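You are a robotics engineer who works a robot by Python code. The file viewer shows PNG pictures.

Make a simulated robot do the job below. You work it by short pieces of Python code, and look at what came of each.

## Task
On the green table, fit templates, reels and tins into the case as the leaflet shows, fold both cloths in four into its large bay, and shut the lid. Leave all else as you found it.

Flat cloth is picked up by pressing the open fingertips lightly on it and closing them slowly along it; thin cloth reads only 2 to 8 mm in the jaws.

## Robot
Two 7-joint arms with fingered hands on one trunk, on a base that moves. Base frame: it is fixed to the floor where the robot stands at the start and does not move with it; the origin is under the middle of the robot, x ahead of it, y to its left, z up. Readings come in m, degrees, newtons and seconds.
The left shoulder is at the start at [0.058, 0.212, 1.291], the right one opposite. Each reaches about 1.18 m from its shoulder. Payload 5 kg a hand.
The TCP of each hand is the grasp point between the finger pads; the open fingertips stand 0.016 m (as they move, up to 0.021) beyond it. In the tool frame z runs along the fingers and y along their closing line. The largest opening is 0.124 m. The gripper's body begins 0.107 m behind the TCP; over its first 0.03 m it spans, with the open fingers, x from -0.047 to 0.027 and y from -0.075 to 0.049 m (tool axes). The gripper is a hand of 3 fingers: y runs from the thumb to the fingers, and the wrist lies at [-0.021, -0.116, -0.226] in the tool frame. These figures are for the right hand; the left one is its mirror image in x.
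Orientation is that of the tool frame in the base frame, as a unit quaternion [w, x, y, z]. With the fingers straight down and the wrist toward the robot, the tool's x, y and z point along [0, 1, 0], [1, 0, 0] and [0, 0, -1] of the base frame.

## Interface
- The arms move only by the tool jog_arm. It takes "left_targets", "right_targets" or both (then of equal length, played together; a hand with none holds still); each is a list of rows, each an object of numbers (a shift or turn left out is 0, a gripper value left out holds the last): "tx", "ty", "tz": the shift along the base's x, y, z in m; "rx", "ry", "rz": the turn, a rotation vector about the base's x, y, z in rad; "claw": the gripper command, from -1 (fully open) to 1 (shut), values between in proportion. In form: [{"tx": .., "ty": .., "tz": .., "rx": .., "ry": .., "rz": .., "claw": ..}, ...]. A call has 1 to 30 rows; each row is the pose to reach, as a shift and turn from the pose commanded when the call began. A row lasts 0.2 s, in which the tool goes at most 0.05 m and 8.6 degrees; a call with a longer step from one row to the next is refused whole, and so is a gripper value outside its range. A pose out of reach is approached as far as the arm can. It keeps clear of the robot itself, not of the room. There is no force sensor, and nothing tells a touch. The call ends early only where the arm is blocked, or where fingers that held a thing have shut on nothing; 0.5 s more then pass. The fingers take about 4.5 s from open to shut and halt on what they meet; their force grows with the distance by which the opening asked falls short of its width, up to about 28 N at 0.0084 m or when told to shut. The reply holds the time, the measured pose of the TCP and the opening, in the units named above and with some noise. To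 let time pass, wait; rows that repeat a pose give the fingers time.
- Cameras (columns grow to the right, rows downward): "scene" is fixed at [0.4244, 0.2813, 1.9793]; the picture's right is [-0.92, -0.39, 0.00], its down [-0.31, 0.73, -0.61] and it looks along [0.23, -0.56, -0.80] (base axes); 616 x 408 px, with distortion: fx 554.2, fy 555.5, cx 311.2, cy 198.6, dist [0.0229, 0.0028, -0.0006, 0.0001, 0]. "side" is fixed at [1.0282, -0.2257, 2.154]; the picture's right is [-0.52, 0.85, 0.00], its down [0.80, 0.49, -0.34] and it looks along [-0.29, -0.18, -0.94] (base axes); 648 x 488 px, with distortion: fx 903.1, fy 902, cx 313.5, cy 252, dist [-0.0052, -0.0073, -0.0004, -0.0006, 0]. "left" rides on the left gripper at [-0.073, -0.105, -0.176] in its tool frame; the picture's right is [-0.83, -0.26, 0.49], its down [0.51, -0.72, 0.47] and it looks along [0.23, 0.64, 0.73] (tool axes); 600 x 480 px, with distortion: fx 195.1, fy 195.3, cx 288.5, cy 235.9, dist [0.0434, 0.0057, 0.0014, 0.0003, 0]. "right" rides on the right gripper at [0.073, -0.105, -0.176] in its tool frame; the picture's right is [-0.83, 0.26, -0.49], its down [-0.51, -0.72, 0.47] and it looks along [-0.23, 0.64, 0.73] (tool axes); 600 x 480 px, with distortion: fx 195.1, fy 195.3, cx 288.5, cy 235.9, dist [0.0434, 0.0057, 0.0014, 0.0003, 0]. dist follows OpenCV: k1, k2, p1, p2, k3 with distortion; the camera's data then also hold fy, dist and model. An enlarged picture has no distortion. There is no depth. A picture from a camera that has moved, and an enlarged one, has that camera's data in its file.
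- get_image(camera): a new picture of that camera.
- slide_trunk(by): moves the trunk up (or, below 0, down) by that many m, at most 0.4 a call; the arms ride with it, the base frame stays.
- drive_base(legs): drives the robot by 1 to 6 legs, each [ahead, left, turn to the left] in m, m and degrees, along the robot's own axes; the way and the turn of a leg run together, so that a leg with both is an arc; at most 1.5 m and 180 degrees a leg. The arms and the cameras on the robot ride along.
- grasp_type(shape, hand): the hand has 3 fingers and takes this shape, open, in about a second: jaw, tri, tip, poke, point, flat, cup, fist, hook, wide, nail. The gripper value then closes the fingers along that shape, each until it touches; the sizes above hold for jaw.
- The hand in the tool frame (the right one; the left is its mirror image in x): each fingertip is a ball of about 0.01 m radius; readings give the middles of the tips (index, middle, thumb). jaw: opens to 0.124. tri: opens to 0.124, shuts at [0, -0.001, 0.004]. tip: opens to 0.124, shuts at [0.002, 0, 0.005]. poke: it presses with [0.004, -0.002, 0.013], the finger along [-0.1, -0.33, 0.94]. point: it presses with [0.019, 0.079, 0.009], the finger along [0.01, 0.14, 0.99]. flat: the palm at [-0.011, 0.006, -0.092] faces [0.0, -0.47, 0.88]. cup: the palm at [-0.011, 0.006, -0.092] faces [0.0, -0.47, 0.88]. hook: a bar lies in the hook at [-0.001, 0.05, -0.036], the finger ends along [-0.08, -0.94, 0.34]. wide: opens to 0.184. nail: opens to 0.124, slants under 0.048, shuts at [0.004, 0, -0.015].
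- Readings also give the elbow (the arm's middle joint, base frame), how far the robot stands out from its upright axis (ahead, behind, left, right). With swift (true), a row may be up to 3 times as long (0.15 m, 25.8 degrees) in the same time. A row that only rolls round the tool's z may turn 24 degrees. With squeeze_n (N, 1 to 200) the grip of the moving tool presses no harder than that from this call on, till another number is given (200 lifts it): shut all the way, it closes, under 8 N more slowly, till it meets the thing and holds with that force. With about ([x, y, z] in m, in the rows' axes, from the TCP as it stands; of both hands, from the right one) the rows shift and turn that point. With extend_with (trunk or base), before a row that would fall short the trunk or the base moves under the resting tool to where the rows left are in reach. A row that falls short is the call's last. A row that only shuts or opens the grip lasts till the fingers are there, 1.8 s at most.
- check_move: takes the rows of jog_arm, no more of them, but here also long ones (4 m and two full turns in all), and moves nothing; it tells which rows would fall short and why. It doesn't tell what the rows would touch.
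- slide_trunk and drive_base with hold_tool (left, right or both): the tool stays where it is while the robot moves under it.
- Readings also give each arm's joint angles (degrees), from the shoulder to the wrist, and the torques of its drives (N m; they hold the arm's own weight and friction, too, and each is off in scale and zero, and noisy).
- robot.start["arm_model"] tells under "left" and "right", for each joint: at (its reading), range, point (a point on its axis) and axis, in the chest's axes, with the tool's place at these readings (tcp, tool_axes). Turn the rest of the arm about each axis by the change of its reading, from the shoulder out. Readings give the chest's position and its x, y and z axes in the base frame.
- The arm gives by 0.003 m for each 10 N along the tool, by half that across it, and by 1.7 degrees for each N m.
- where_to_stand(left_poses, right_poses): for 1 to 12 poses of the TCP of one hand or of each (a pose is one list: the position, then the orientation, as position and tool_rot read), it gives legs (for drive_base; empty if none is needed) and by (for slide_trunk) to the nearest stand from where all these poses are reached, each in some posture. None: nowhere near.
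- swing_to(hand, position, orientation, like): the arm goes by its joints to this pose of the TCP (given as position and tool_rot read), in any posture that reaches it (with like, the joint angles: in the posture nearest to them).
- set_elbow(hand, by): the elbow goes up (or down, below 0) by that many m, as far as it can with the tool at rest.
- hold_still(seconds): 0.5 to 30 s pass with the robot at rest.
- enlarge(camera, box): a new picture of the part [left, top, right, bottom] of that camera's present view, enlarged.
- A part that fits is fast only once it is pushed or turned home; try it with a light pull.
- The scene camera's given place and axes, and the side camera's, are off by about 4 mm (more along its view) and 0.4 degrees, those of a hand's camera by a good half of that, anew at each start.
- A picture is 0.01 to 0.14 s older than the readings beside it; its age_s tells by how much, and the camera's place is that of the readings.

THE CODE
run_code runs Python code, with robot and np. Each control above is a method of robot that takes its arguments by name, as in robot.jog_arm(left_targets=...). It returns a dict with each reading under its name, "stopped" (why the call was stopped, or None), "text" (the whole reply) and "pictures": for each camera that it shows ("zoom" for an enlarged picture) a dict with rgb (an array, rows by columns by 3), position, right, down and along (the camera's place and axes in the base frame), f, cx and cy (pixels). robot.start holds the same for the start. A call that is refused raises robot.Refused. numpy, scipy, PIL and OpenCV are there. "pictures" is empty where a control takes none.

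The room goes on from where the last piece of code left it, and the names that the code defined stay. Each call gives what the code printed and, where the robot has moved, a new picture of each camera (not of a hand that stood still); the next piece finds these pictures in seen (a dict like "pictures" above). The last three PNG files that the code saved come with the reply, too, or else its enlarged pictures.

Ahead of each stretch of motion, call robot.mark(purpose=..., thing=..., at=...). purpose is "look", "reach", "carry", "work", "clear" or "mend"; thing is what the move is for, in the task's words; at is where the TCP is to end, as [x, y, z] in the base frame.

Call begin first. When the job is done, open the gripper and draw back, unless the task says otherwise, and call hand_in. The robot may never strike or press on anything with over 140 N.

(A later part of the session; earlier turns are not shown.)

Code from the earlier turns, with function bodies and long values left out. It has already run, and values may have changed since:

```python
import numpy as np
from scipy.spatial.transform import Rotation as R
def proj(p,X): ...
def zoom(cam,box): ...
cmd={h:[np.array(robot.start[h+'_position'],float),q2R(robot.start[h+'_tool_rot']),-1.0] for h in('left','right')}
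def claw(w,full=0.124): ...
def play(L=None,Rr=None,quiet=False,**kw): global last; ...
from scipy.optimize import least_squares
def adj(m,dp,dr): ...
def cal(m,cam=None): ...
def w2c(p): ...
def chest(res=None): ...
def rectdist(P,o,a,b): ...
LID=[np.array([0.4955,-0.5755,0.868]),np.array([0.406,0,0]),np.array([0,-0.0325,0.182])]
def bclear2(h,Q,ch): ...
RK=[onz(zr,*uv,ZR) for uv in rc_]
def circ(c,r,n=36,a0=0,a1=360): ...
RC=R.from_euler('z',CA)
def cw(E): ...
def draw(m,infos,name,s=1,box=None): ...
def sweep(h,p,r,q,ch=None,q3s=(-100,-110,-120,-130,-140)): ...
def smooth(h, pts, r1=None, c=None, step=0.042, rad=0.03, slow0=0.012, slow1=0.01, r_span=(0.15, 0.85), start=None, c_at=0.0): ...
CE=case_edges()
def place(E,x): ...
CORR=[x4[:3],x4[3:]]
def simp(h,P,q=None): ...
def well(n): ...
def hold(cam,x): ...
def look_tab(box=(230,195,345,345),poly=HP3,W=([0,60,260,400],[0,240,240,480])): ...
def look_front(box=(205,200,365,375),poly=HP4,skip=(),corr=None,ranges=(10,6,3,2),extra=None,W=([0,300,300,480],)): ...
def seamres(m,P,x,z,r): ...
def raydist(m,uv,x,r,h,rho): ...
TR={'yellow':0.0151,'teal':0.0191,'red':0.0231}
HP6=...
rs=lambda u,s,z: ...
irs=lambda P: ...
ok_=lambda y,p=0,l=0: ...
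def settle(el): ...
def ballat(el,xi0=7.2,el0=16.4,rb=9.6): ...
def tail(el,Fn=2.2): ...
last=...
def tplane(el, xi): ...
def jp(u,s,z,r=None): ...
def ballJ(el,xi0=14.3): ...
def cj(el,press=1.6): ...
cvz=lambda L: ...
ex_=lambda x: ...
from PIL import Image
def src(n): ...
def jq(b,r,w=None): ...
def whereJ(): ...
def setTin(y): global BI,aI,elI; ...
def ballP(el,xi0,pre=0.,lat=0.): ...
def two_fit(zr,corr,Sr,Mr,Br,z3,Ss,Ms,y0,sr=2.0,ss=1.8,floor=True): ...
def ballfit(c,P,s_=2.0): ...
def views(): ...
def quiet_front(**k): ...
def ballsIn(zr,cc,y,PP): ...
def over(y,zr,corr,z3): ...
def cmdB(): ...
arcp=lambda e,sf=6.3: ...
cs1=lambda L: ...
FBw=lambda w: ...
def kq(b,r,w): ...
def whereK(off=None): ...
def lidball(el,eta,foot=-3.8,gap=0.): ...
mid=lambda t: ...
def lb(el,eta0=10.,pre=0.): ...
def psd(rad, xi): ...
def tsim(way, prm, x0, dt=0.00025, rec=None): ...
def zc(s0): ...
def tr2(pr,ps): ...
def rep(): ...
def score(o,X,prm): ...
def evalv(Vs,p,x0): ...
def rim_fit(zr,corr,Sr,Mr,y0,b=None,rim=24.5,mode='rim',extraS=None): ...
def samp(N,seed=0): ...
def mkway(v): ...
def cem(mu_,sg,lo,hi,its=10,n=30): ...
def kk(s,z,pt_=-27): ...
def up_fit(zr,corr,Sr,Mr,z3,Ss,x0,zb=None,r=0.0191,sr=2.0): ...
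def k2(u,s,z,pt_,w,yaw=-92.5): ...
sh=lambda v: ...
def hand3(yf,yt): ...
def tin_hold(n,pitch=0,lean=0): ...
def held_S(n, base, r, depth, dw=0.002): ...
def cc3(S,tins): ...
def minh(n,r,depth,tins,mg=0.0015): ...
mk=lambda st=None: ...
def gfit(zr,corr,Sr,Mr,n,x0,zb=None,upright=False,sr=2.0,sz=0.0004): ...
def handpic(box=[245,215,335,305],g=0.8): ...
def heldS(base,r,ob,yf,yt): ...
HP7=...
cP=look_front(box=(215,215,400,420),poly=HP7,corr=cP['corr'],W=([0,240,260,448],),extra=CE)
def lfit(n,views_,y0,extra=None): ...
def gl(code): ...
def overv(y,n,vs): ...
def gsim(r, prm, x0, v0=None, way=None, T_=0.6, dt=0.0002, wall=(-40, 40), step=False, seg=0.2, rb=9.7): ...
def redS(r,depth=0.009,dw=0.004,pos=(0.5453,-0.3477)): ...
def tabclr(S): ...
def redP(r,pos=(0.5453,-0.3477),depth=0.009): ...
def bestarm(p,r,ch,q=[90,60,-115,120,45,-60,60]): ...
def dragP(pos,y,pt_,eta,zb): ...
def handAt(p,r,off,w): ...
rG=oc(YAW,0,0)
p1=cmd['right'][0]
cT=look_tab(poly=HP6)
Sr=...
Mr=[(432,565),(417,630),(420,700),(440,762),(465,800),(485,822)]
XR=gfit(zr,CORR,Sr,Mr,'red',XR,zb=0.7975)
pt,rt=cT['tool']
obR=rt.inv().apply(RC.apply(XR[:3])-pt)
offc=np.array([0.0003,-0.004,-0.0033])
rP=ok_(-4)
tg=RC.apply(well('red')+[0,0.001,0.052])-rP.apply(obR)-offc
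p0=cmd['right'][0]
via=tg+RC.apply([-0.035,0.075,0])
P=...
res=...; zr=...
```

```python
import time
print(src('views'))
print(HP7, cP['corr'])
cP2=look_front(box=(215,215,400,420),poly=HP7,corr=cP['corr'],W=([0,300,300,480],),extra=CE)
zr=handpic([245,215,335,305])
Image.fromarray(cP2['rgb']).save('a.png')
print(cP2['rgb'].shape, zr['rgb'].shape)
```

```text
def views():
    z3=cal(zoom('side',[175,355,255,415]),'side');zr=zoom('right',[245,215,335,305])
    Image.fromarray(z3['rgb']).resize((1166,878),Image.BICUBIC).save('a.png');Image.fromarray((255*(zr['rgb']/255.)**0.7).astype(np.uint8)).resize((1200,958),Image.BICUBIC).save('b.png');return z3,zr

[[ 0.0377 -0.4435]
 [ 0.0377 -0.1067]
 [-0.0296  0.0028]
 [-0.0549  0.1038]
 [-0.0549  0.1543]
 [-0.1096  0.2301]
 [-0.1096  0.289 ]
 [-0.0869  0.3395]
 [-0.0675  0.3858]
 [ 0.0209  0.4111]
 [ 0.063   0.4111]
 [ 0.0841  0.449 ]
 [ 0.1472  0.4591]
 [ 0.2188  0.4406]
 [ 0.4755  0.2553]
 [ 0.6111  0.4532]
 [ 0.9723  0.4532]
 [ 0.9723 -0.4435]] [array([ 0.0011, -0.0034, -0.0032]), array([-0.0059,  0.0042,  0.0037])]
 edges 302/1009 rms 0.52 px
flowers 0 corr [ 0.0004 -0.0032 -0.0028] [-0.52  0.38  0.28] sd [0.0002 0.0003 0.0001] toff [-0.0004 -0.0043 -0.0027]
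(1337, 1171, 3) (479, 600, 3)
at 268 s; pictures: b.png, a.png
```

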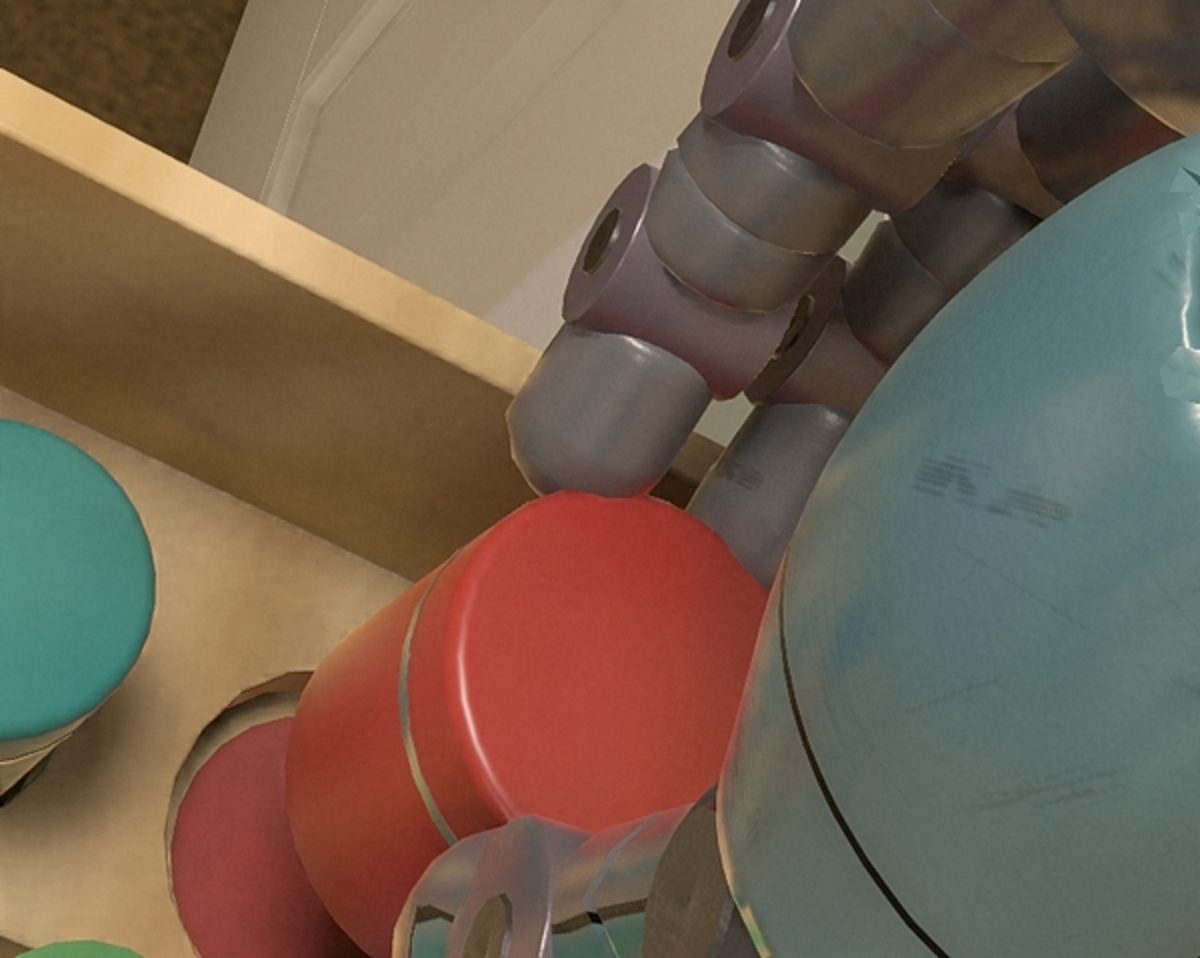

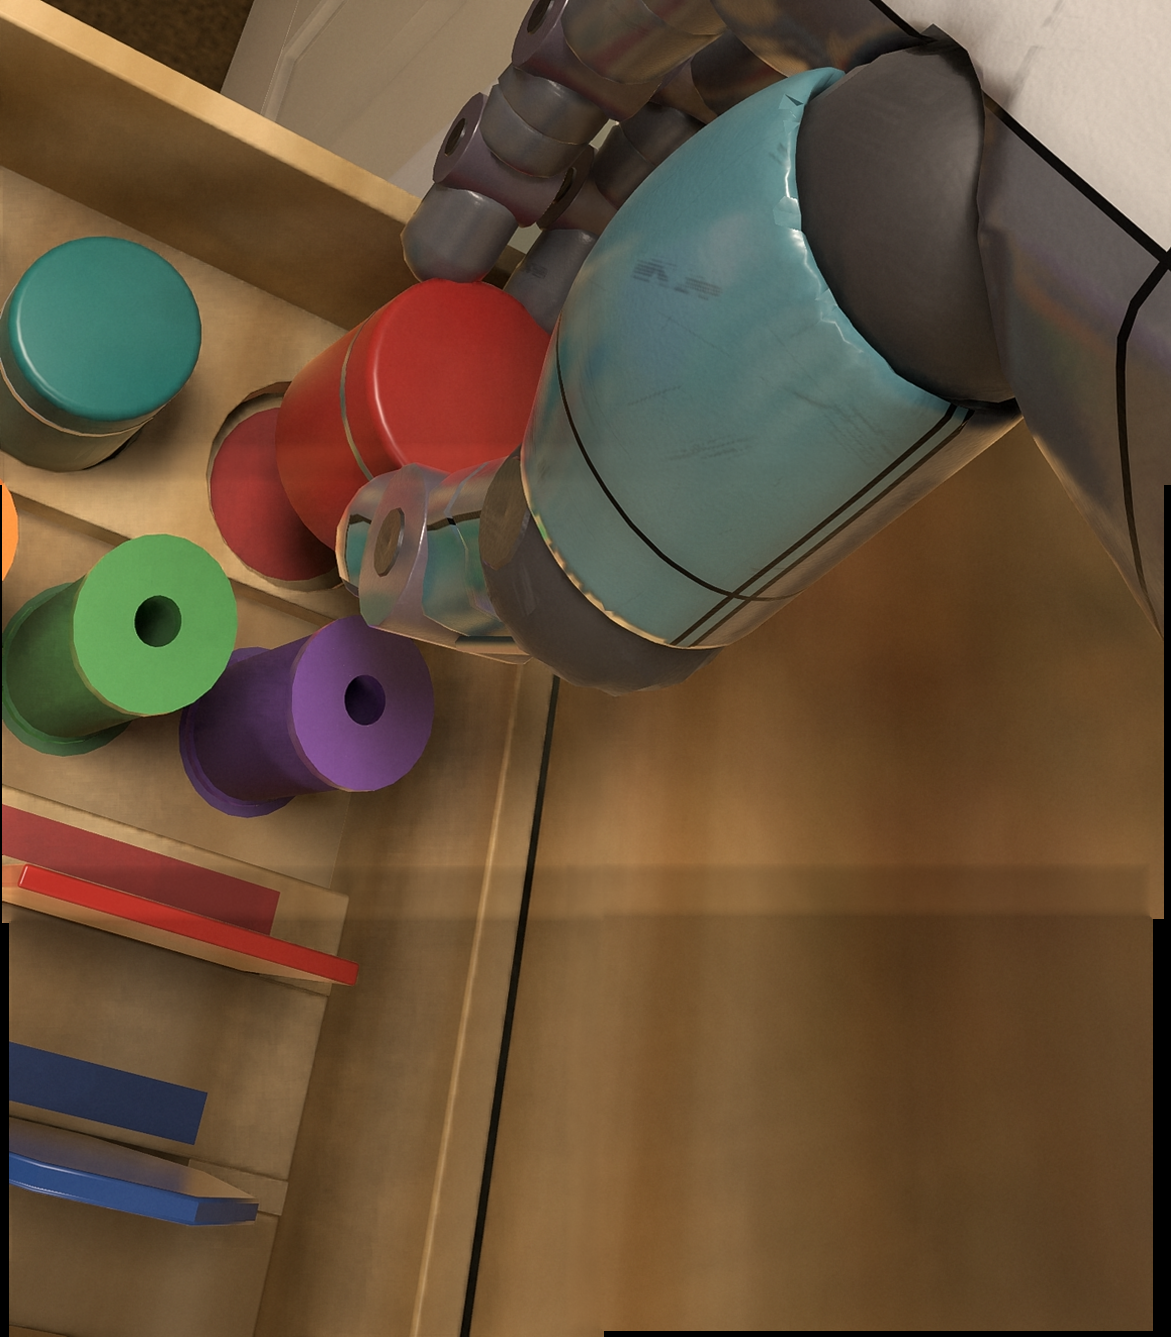

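```python
Sr=[(288,760),(297,703),(320,664),(350,635),(390,601),(470,543),(535,500),(690,513),(730,543),(760,582),(293,830),(323,893),(350,928),(378,950)]
Mr=[(432,588),(418,615),(407,655),(404,710),(412,760),(428,803),(452,840)]
x0=np.r_[rs(0,0,43),0,0]
xr=gfit(zr,cP2['corr'],Sr,Mr,'red',x0)
print('rel',irs(xr[:3]).round(1))
c_=adj(zr,*cP2['corr'])
z3=cal(zoom('side',[175,355,255,415]),'side')
overv(xr,'red',[(c_,2.0),(z3,1.8)])
print(z3['rgb'].shape)
```

```text
base [ 0.8531 -0.5559  0.8457] top leans (u,v) deg [-0.9 -0.8] rms 0.82
rel [ 0.  -1.7 40. ]
(488, 648, 3)
at 268 s; pictures: b.png, a.png
```

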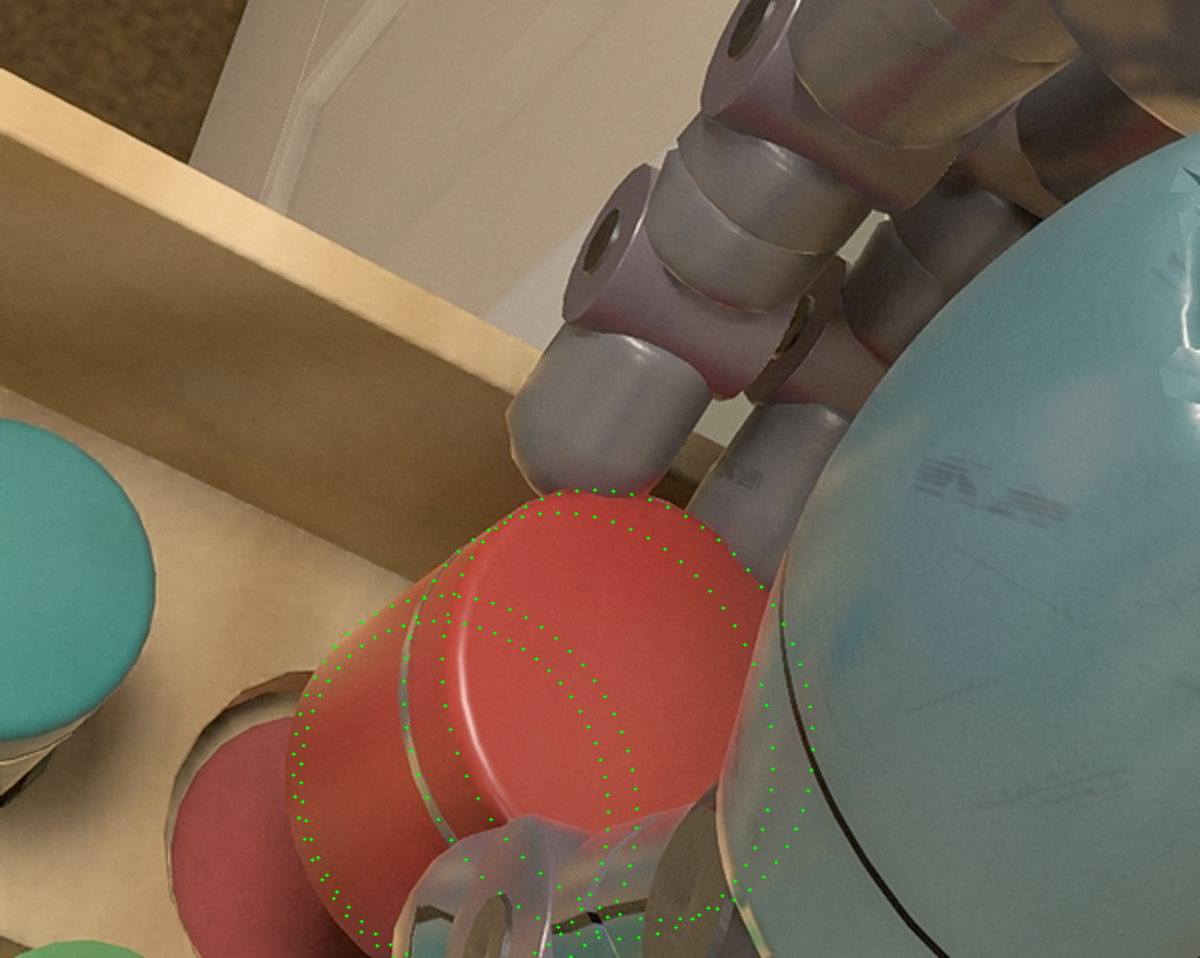

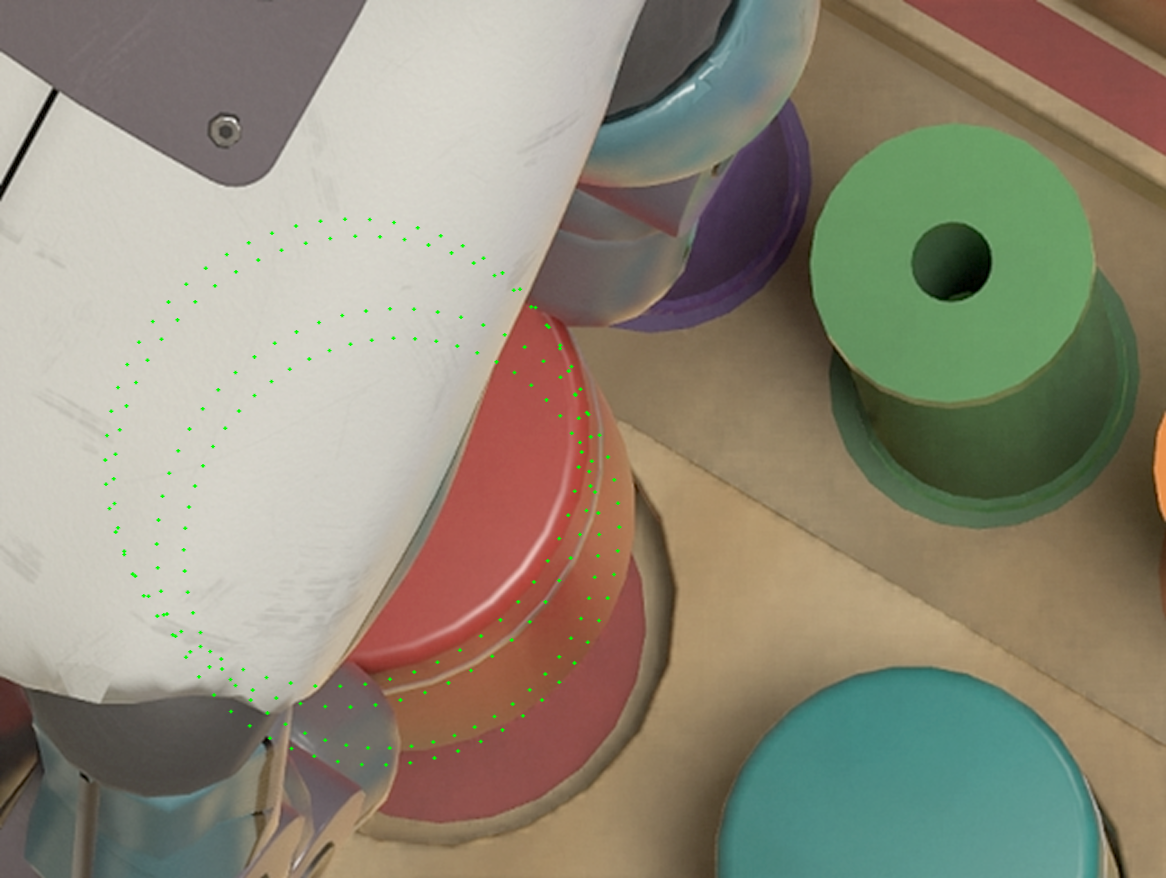

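```python
Sz=[(540,308),(575,345),(600,392),(622,435),(634,490),(632,550),(615,610),(575,675),(520,715),(460,740),(405,748)]
Mz=[(597,470),(592,520),(572,575),(535,625),(490,660),(440,683),(392,693)]
def jfit(x0):
    r=TR['red']
    def f(v):
        x=np.r_[v,0];o=[]
        for c,S,M,s_,w in((c_,Sr,Mr,2.0,1.0),(z3,Sz,Mz,1.8,0.5)):
            cv=lambda L:(np.array(L,float)+0.5)/s_-0.5
            o+=[w*raydist(c,cv(S),x,r,0.042,0.002),w*seamres(c,cv(M),x,0.0319,r+0.0003)]
        return np.concatenate(o)
    s=least_squares(f,x0[:5],x_scale=np.r_[[0.001]*3,0.02,0.02]);x=np.r_[s.x,0];ax=R.from_rotvec(x[3:]).apply([0,0,1])
    print(irs(x[:3]).round(1),np.degrees(ax[:2]).round(1),s.fun.std());return x
xj=jfit(xr)
r=TR['red']
X=cw(np.vstack([place(np.vstack([circ((0,0,z),r_,60) for z,r_ in((0.003,r),(0.0319,r+0.0003),(0.040,r))]),xj),circ(rs(0,0,8.9),r+0.0025,60),circ(rs(0,59.4,41),TR['teal'],60)]))[:,:3]
for (c,s_),nm in zip([(c_,2.0),(z3,1.8)],('b.png','a.png')): draw(c,[(proj(c,X),np.ones(len(X),bool))],nm,s=s_)
```

```text
[-1.4 -1.  42.1] [-0.2 -0.7] 1.2152464953056048
at 268 s; pictures: b.png, a.png
```

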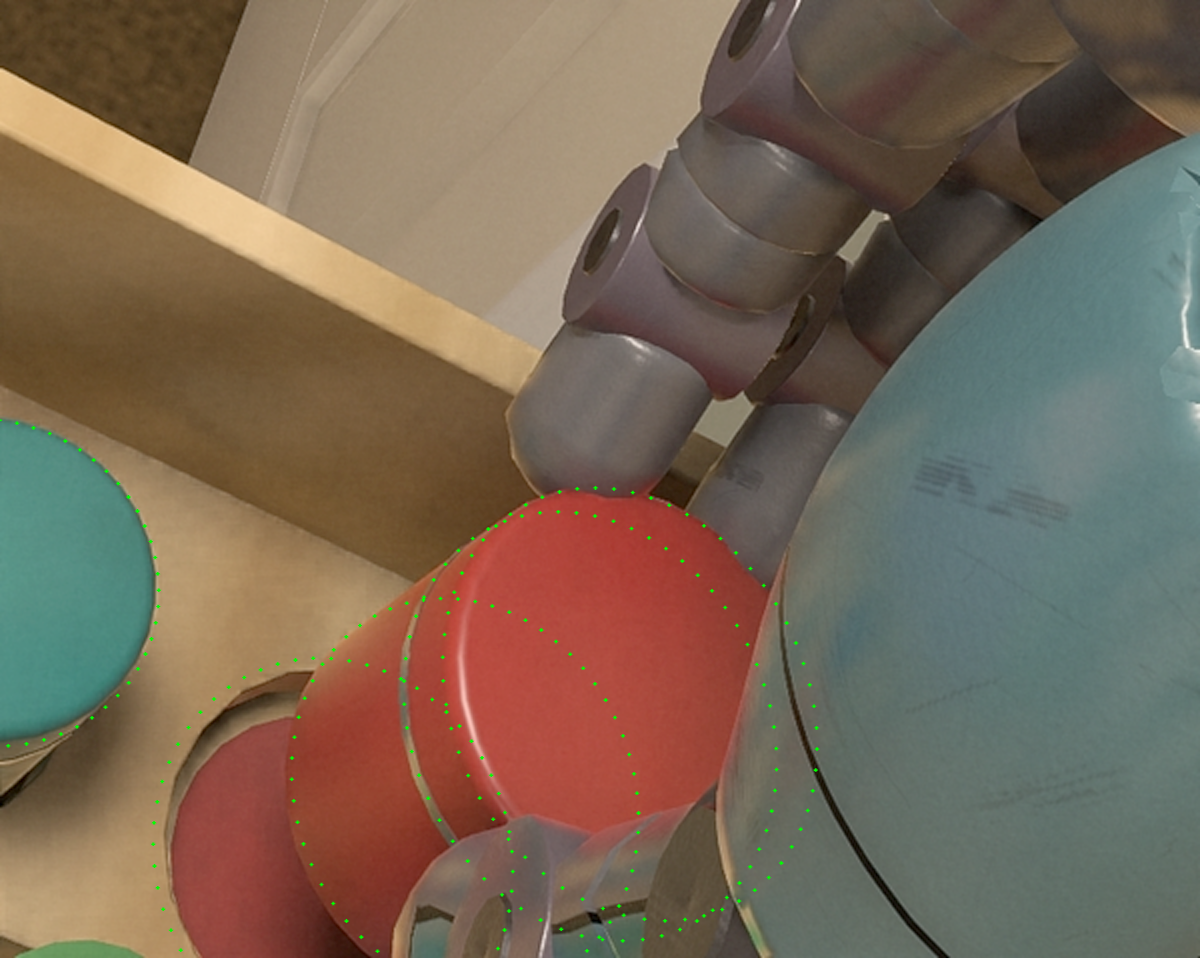

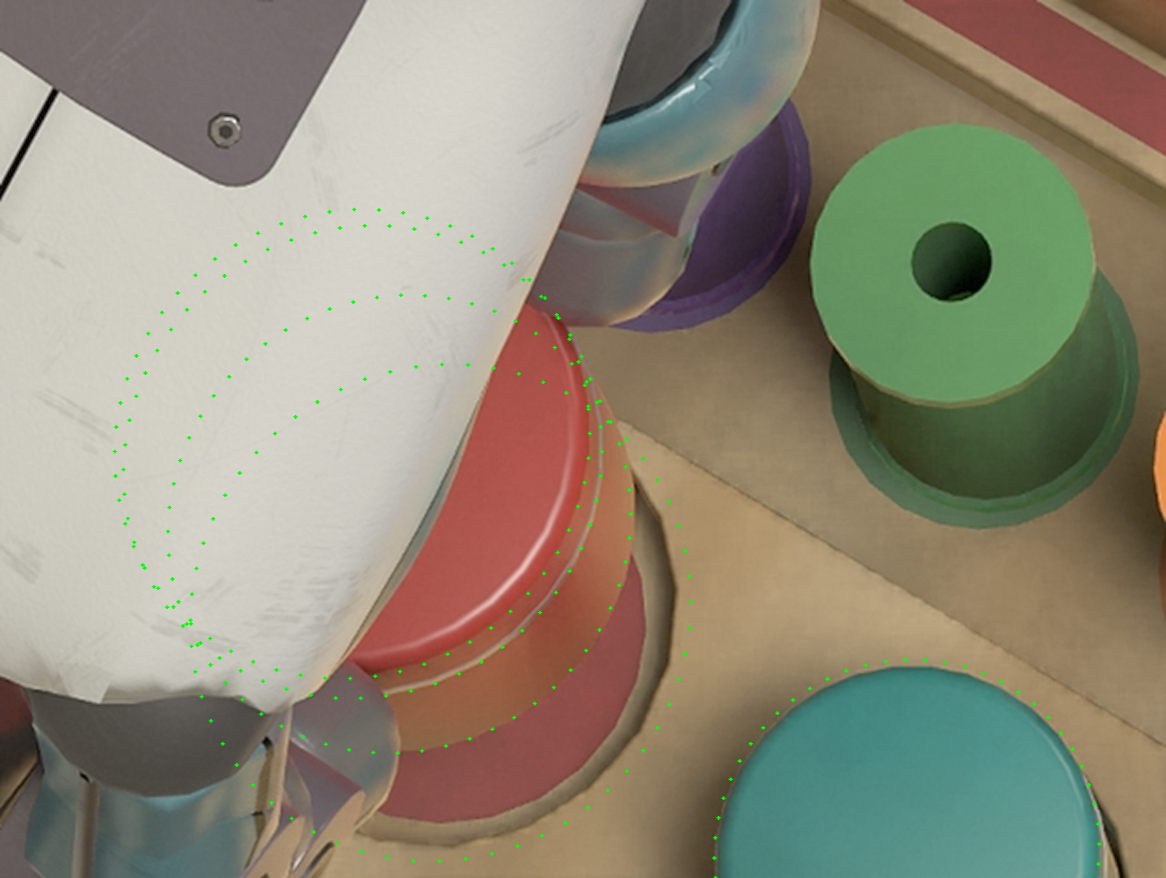

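```python
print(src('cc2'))
p0,r0,_=cmd['right'];pm_=np.array(last['right_position']);off=cP2['toff'];pt,rt=cP2['tool']
print('told-cmd',(pm_-p0).round(4), 'rot err',np.degrees((rt*r0.inv()).as_rotvec()).round(2))
for dz in(0,-6,-8,-10,-12,-14):
    o=[]
    for w in(0.0364,0.044,0.05):
        p=pm_+RC.apply(RK.apply(np.array([1.1,1.0,dz])*1e-3));S=handAt(p,rt,off,w);m,k=cc3(S,[]);o.append((round(m*1e3,1),k))
    print(dz,o)
S=handAt(pm_,rt,off,0.0364);print(np.c_[irs(S[:,:3]),S[:,3]*1e3].round(1)[[0,10,13,14,15,21,22,23,24,25]])
```

```text
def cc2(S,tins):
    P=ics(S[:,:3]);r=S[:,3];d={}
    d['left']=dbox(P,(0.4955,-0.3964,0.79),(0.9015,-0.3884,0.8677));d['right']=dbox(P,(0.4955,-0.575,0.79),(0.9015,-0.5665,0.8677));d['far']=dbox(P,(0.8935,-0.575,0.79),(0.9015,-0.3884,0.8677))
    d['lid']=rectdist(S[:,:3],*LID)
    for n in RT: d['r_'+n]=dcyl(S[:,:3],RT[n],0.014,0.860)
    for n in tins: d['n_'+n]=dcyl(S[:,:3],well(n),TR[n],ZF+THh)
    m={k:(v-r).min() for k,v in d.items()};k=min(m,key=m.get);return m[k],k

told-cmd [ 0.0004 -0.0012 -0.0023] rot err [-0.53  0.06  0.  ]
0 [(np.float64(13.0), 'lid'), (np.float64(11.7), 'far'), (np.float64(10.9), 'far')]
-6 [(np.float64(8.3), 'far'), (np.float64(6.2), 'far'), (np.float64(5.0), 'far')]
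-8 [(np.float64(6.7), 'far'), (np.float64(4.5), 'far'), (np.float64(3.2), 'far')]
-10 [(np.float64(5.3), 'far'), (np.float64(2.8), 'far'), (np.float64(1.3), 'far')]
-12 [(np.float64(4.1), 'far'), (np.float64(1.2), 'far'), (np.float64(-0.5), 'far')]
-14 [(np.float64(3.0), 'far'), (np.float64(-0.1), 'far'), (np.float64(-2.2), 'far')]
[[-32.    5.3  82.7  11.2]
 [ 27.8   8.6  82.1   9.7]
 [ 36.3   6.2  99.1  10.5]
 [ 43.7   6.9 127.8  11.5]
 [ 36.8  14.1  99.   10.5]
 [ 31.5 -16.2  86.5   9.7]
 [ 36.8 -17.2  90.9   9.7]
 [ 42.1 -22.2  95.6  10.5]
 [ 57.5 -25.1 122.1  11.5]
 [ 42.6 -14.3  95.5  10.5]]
at 268 s; pictures: none, as the robot has not moved
```

```python
p0,r0,c0=cmd['right']
tgt=sh([1.1,1.0,-10.5])
robot.mark(purpose='carry',thing='red tin',at=[float(x) for x in tgt])
res=play(None,[[sh([0.5,0.5,-3]),r0,c0],[sh([1.1,1.0,-7.5]),r0,c0],[tgt,r0,c0]])
zoom('right',[245,215,335,305])
cP3=look_front(box=(215,215,400,420),poly=HP7,corr=cP2['corr'],W=(),extra=CE)
zr=handpic([245,215,335,305]);z3=cal(zoom('side',[175,355,255,415]),'side')
Image.fromarray(z3['rgb']).resize((1166,878),Image.BICUBIC).save('a.png')
```

```text
right pos [ 0.8857 -0.4878  0.8849] err [ 0.0001 -0.0005 -0.002 ] rot err [-0.  -0.3 -0.3] open 0.0364 elbow [0.375, -0.3772, 1.273] q [81.6, 58.2, -95.9, 46.5, 109.1, -31.1, -16.9]
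t 269.0 stopped None
 edges 309/1011 rms 0.47 px
flowers 0 corr [ 0.0004 -0.003  -0.003 ] [-0.58  0.35  0.26] sd [0.0002 0.0003 0.0001] toff [-0.0003 -0.0043 -0.0028]
at 269 s; pictures: scene, right, side, b.png, a.png
```

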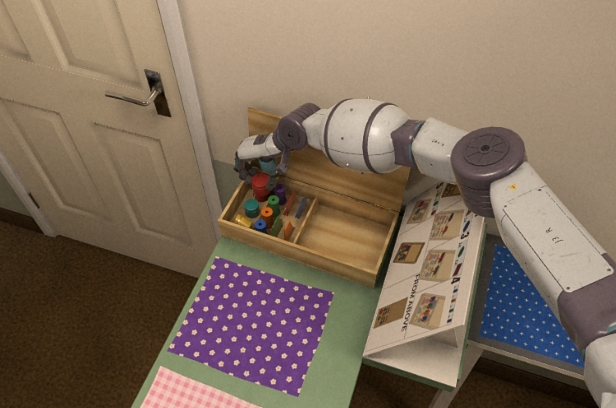

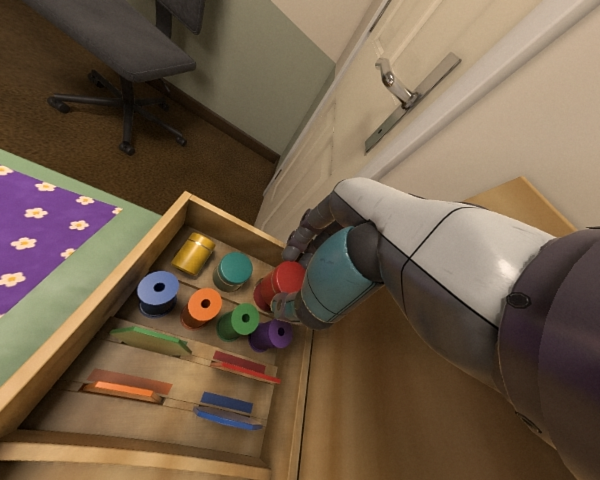

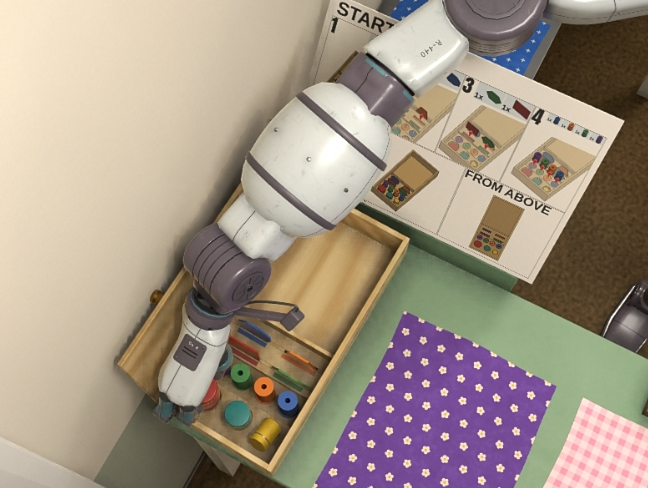

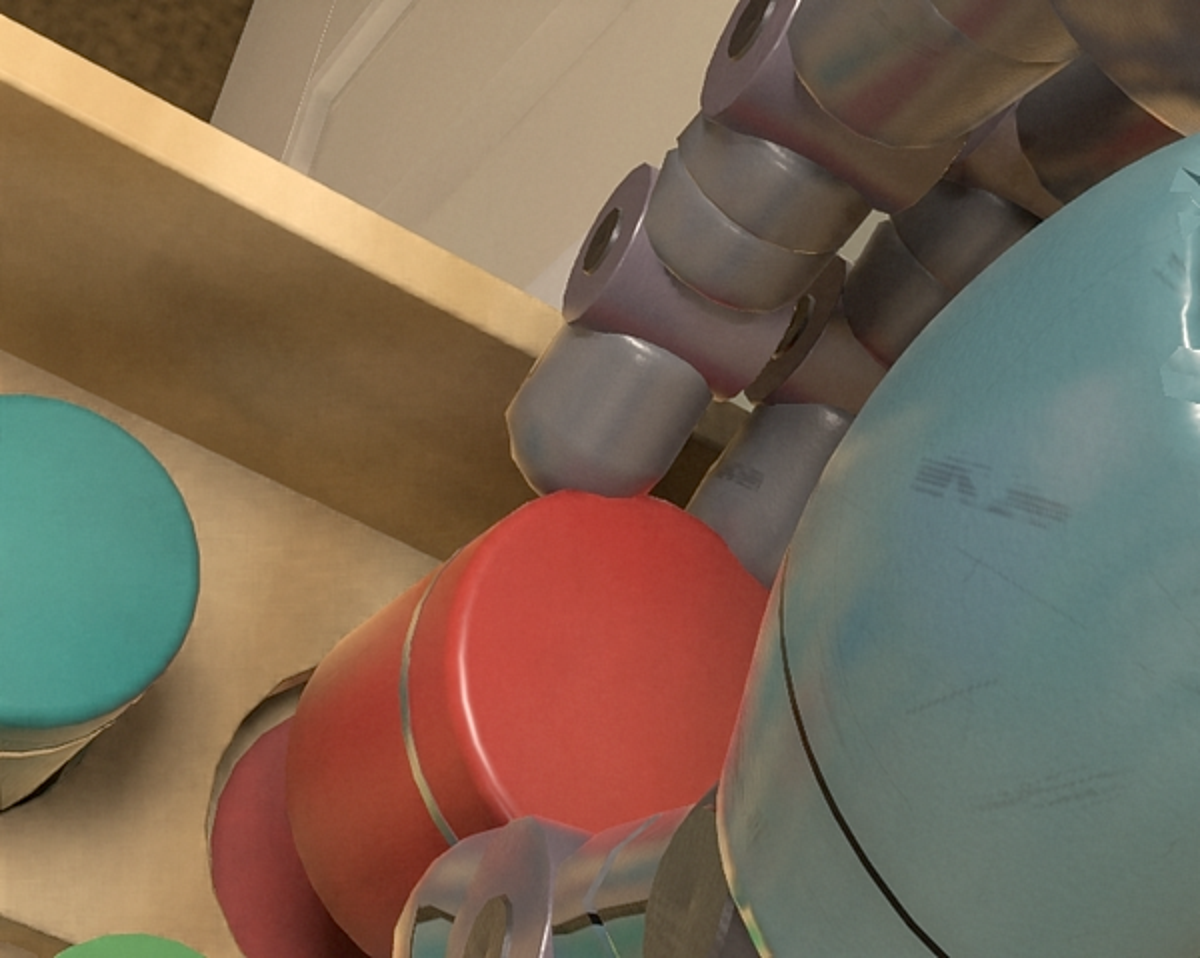

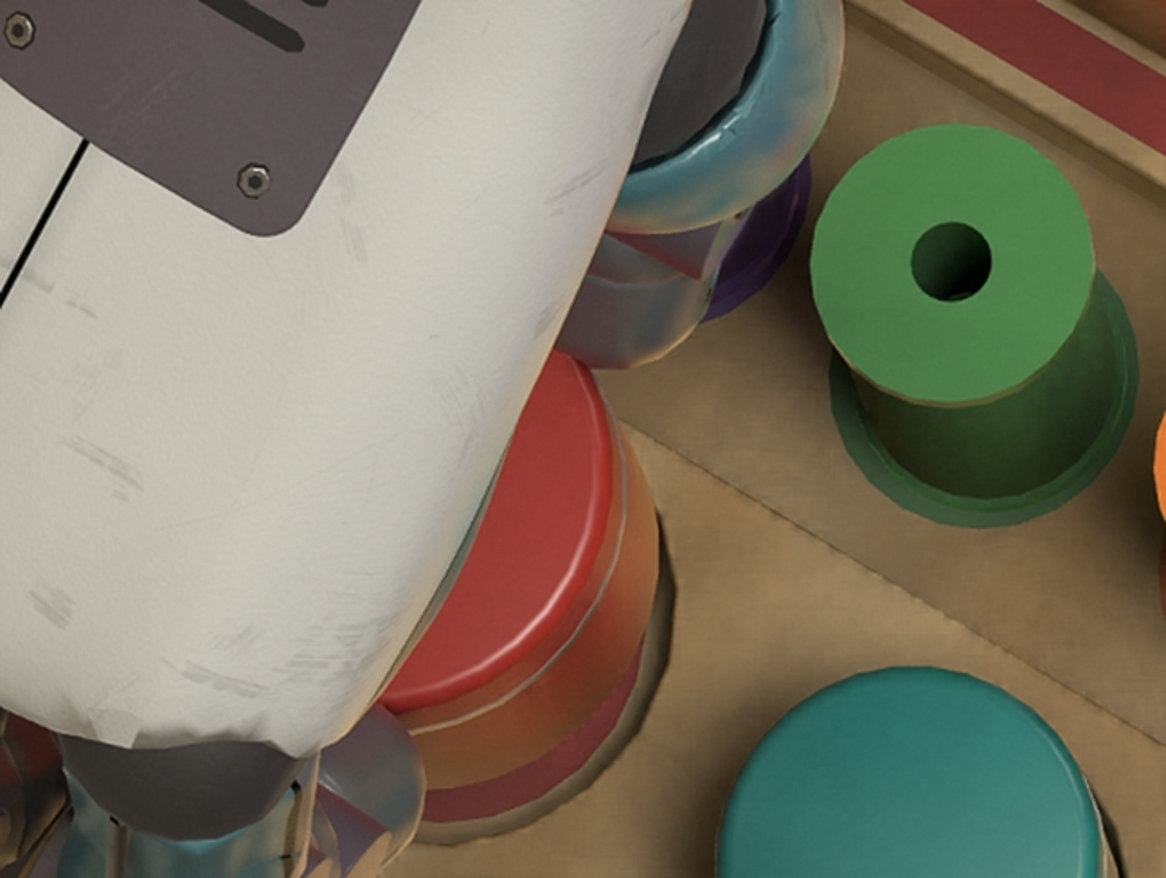

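```python
c_=adj(zr,*cP3['corr'])
Sz=[(590,365),(620,415),(645,470),(657,525),(655,585),(640,640),(600,705),(545,750),(480,780),(428,789)]
Mz=[(624,480),(621,535),(603,595),(570,645),(520,690),(465,718),(418,729)]
xj=jfit(np.r_[rs(0,0,31),0,0])
pt,rt=cP3['tool'];pm_=np.array(last['right_position'])
for w in(0.0364,0.044,0.048): print(w,cc3(handAt(pm_,rt,cP3['toff'],w),[]))
```

```text
[-0.7  1.1 32.6] [-0.7 -0.7] 1.1176260132770541
0.0364 (np.float64(0.005373215466978755), 'far')
0.044 (np.float64(0.0027637381057809985), 'far')
0.048 (np.float64(0.001660831217890438), 'far')
at 269 s; pictures: none, as the robot has not moved
```

```python
p0,r0,c0=cmd['right']
tgt=sh([0.7,-0.6,-0.7])
robot.mark(purpose='carry',thing='red tin',at=[float(x) for x in tgt])
res=play(None,[[tgt,r0,c0],[tgt,r0,c0],[tgt,r0,claw(0.047)]])
zoom('right',[245,215,335,305])
zr=handpic([205,215,335,345]);z3=cal(zoom('side',[175,370,295,460]),'side')
Image.fromarray(z3['rgb']).resize((1166,878),Image.BICUBIC).save('a.png')
```

```text
right pos [ 0.8861 -0.4886  0.8839] err [-0.0002 -0.0007 -0.0023] rot err [-0.1 -0.2 -0.3] open 0.0483 elbow [0.3759, -0.3759, 1.272] q [81.4, 58.0, -95.7, 46.0, 109.3, -31.2, -17.4]
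t 270.7 stopped None
at 271 s; pictures: scene, right, side, b.png, a.png
```

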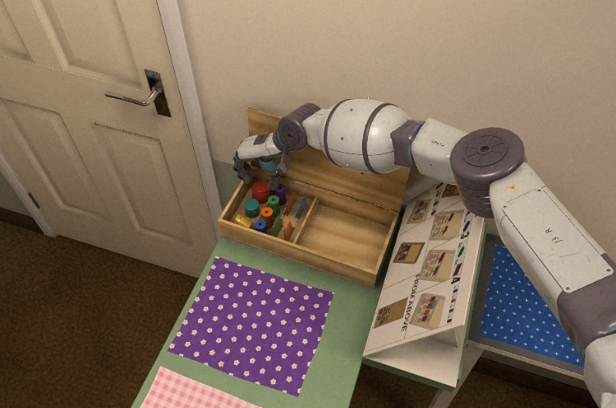

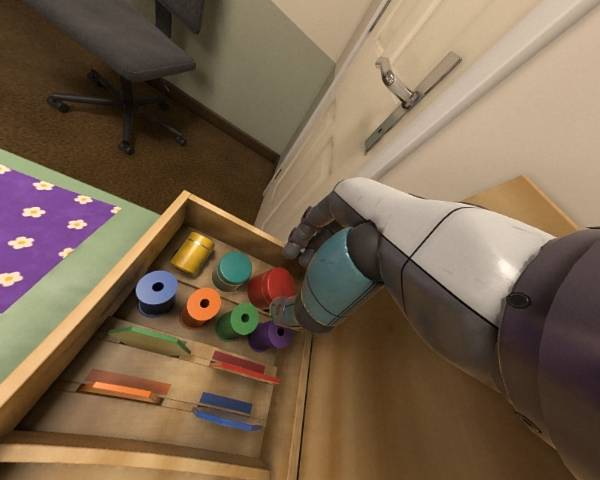

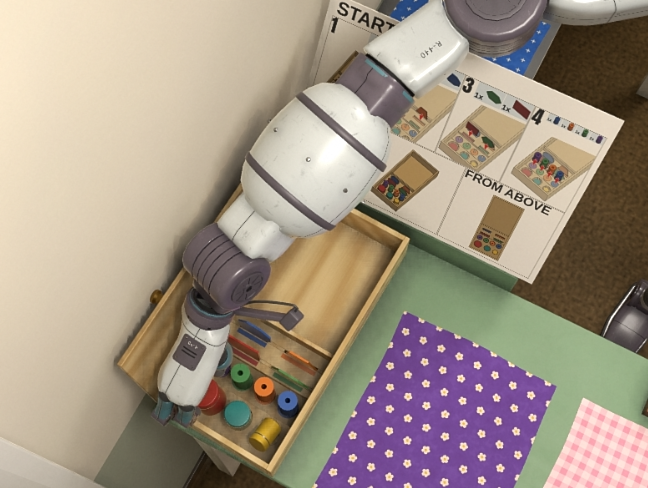

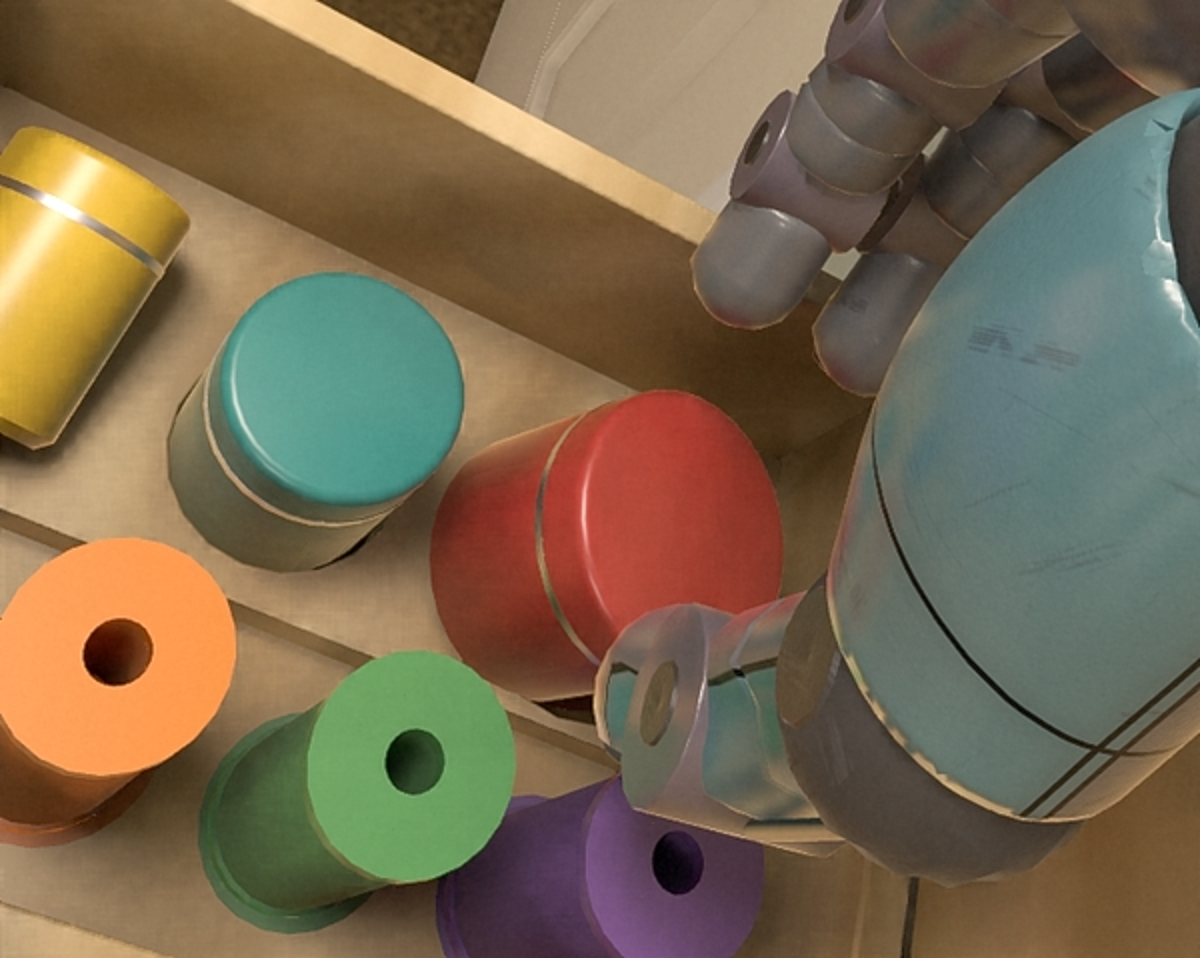

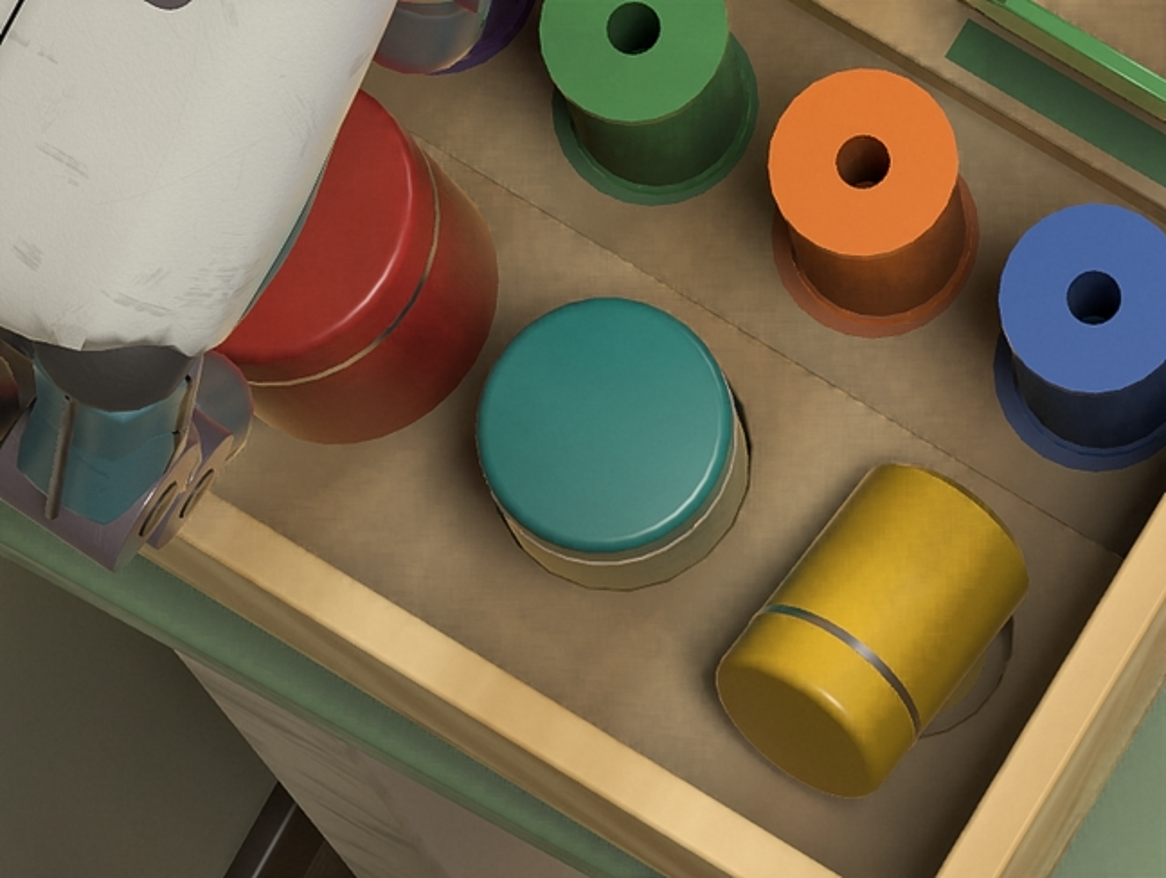

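```python
cP4=look_front(box=(215,215,400,420),poly=HP7,corr=cP3['corr'],W=(),extra=CE)
c_=adj(zr,*cP4['corr']);print(zr['rgb'].shape,z3['rgb'].shape)
Sr=[(431,560),(440,505),(462,467),(500,442),(560,420),(630,397),(680,392),(730,418),(765,465),(782,530),(780,585),(440,615),(470,668),(510,692),(550,700),(590,695)]
Mr=[(585,413),(555,450),(540,505),(540,565),(556,615),(595,662)]
Sz=[(365,93),(405,128),(450,178),(485,222),(498,275),(490,325),(465,375),(425,415),(380,438),(335,443),(290,436),(255,418)]
Mz=[(428,165),(438,215),(430,265),(408,310),(370,348),(320,376),(265,385)]
xj=jfit(np.r_[rs(0,4,5),0.2,0])
r=TR['red']
X=cw(np.vstack([place(np.vstack([circ((0,0,z),r_,60) for z,r_ in((0.003,r),(0.0319,r+0.0003),(0.040,r))]),xj)]))[:,:3]
for (c,s_),nm in zip([(c_,2.0),(z3,1.8)],('b.png','a.png')): draw(c,[(proj(c,X),np.ones(len(X),bool))],nm,s=s_)
for nm,z,r_ in(('base',0,r-0.0023),('chamfer',0.003,r),('lid',0.041,r-0.0006)):
    B=irs(place(circ((0,0,z),r_,72),xj)[:,:3]);print('  ',nm,'lowest',B[B[:,2].argmin()].round(1),'highest',B[B[:,2].argmax()].round(1), 'max s',B[B[:,1].argmax()].round(1),'min s',B[B[:,1].argmin()].round(1))
```

```text
edges 290/1011 rms 0.49 px
flowers 0 corr [ 0.0005 -0.0034 -0.0027] [-0.51  0.37  0.3 ] sd [0.0002 0.0003 0.0001] toff [-0.0003 -0.0044 -0.0027]
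(479, 600, 3) (488, 648, 3)
[ 0.2 11.   5.7] [ -1.3 -14.5] 0.4332685770837034
   base lowest [-0.6 -9.1  0.4] highest [ 1.  31.1 11. ] max s [ 1.  31.1 11. ] min s [-0.6 -9.1  0.4]
   chamfer lowest [ -0.7 -12.1   2.8] highest [ 1.1 32.6 14.5] max s [ 1.1 32.6 14.5] min s [ -0.7 -12.1   2.8]
   lid lowest [ -1.1 -21.1  39.7] highest [ 0.6 22.4 51.1] max s [ 0.6 22.4 51.1] min s [ -1.1 -21.1  39.7]
at 271 s; pictures: b.png, a.png
```

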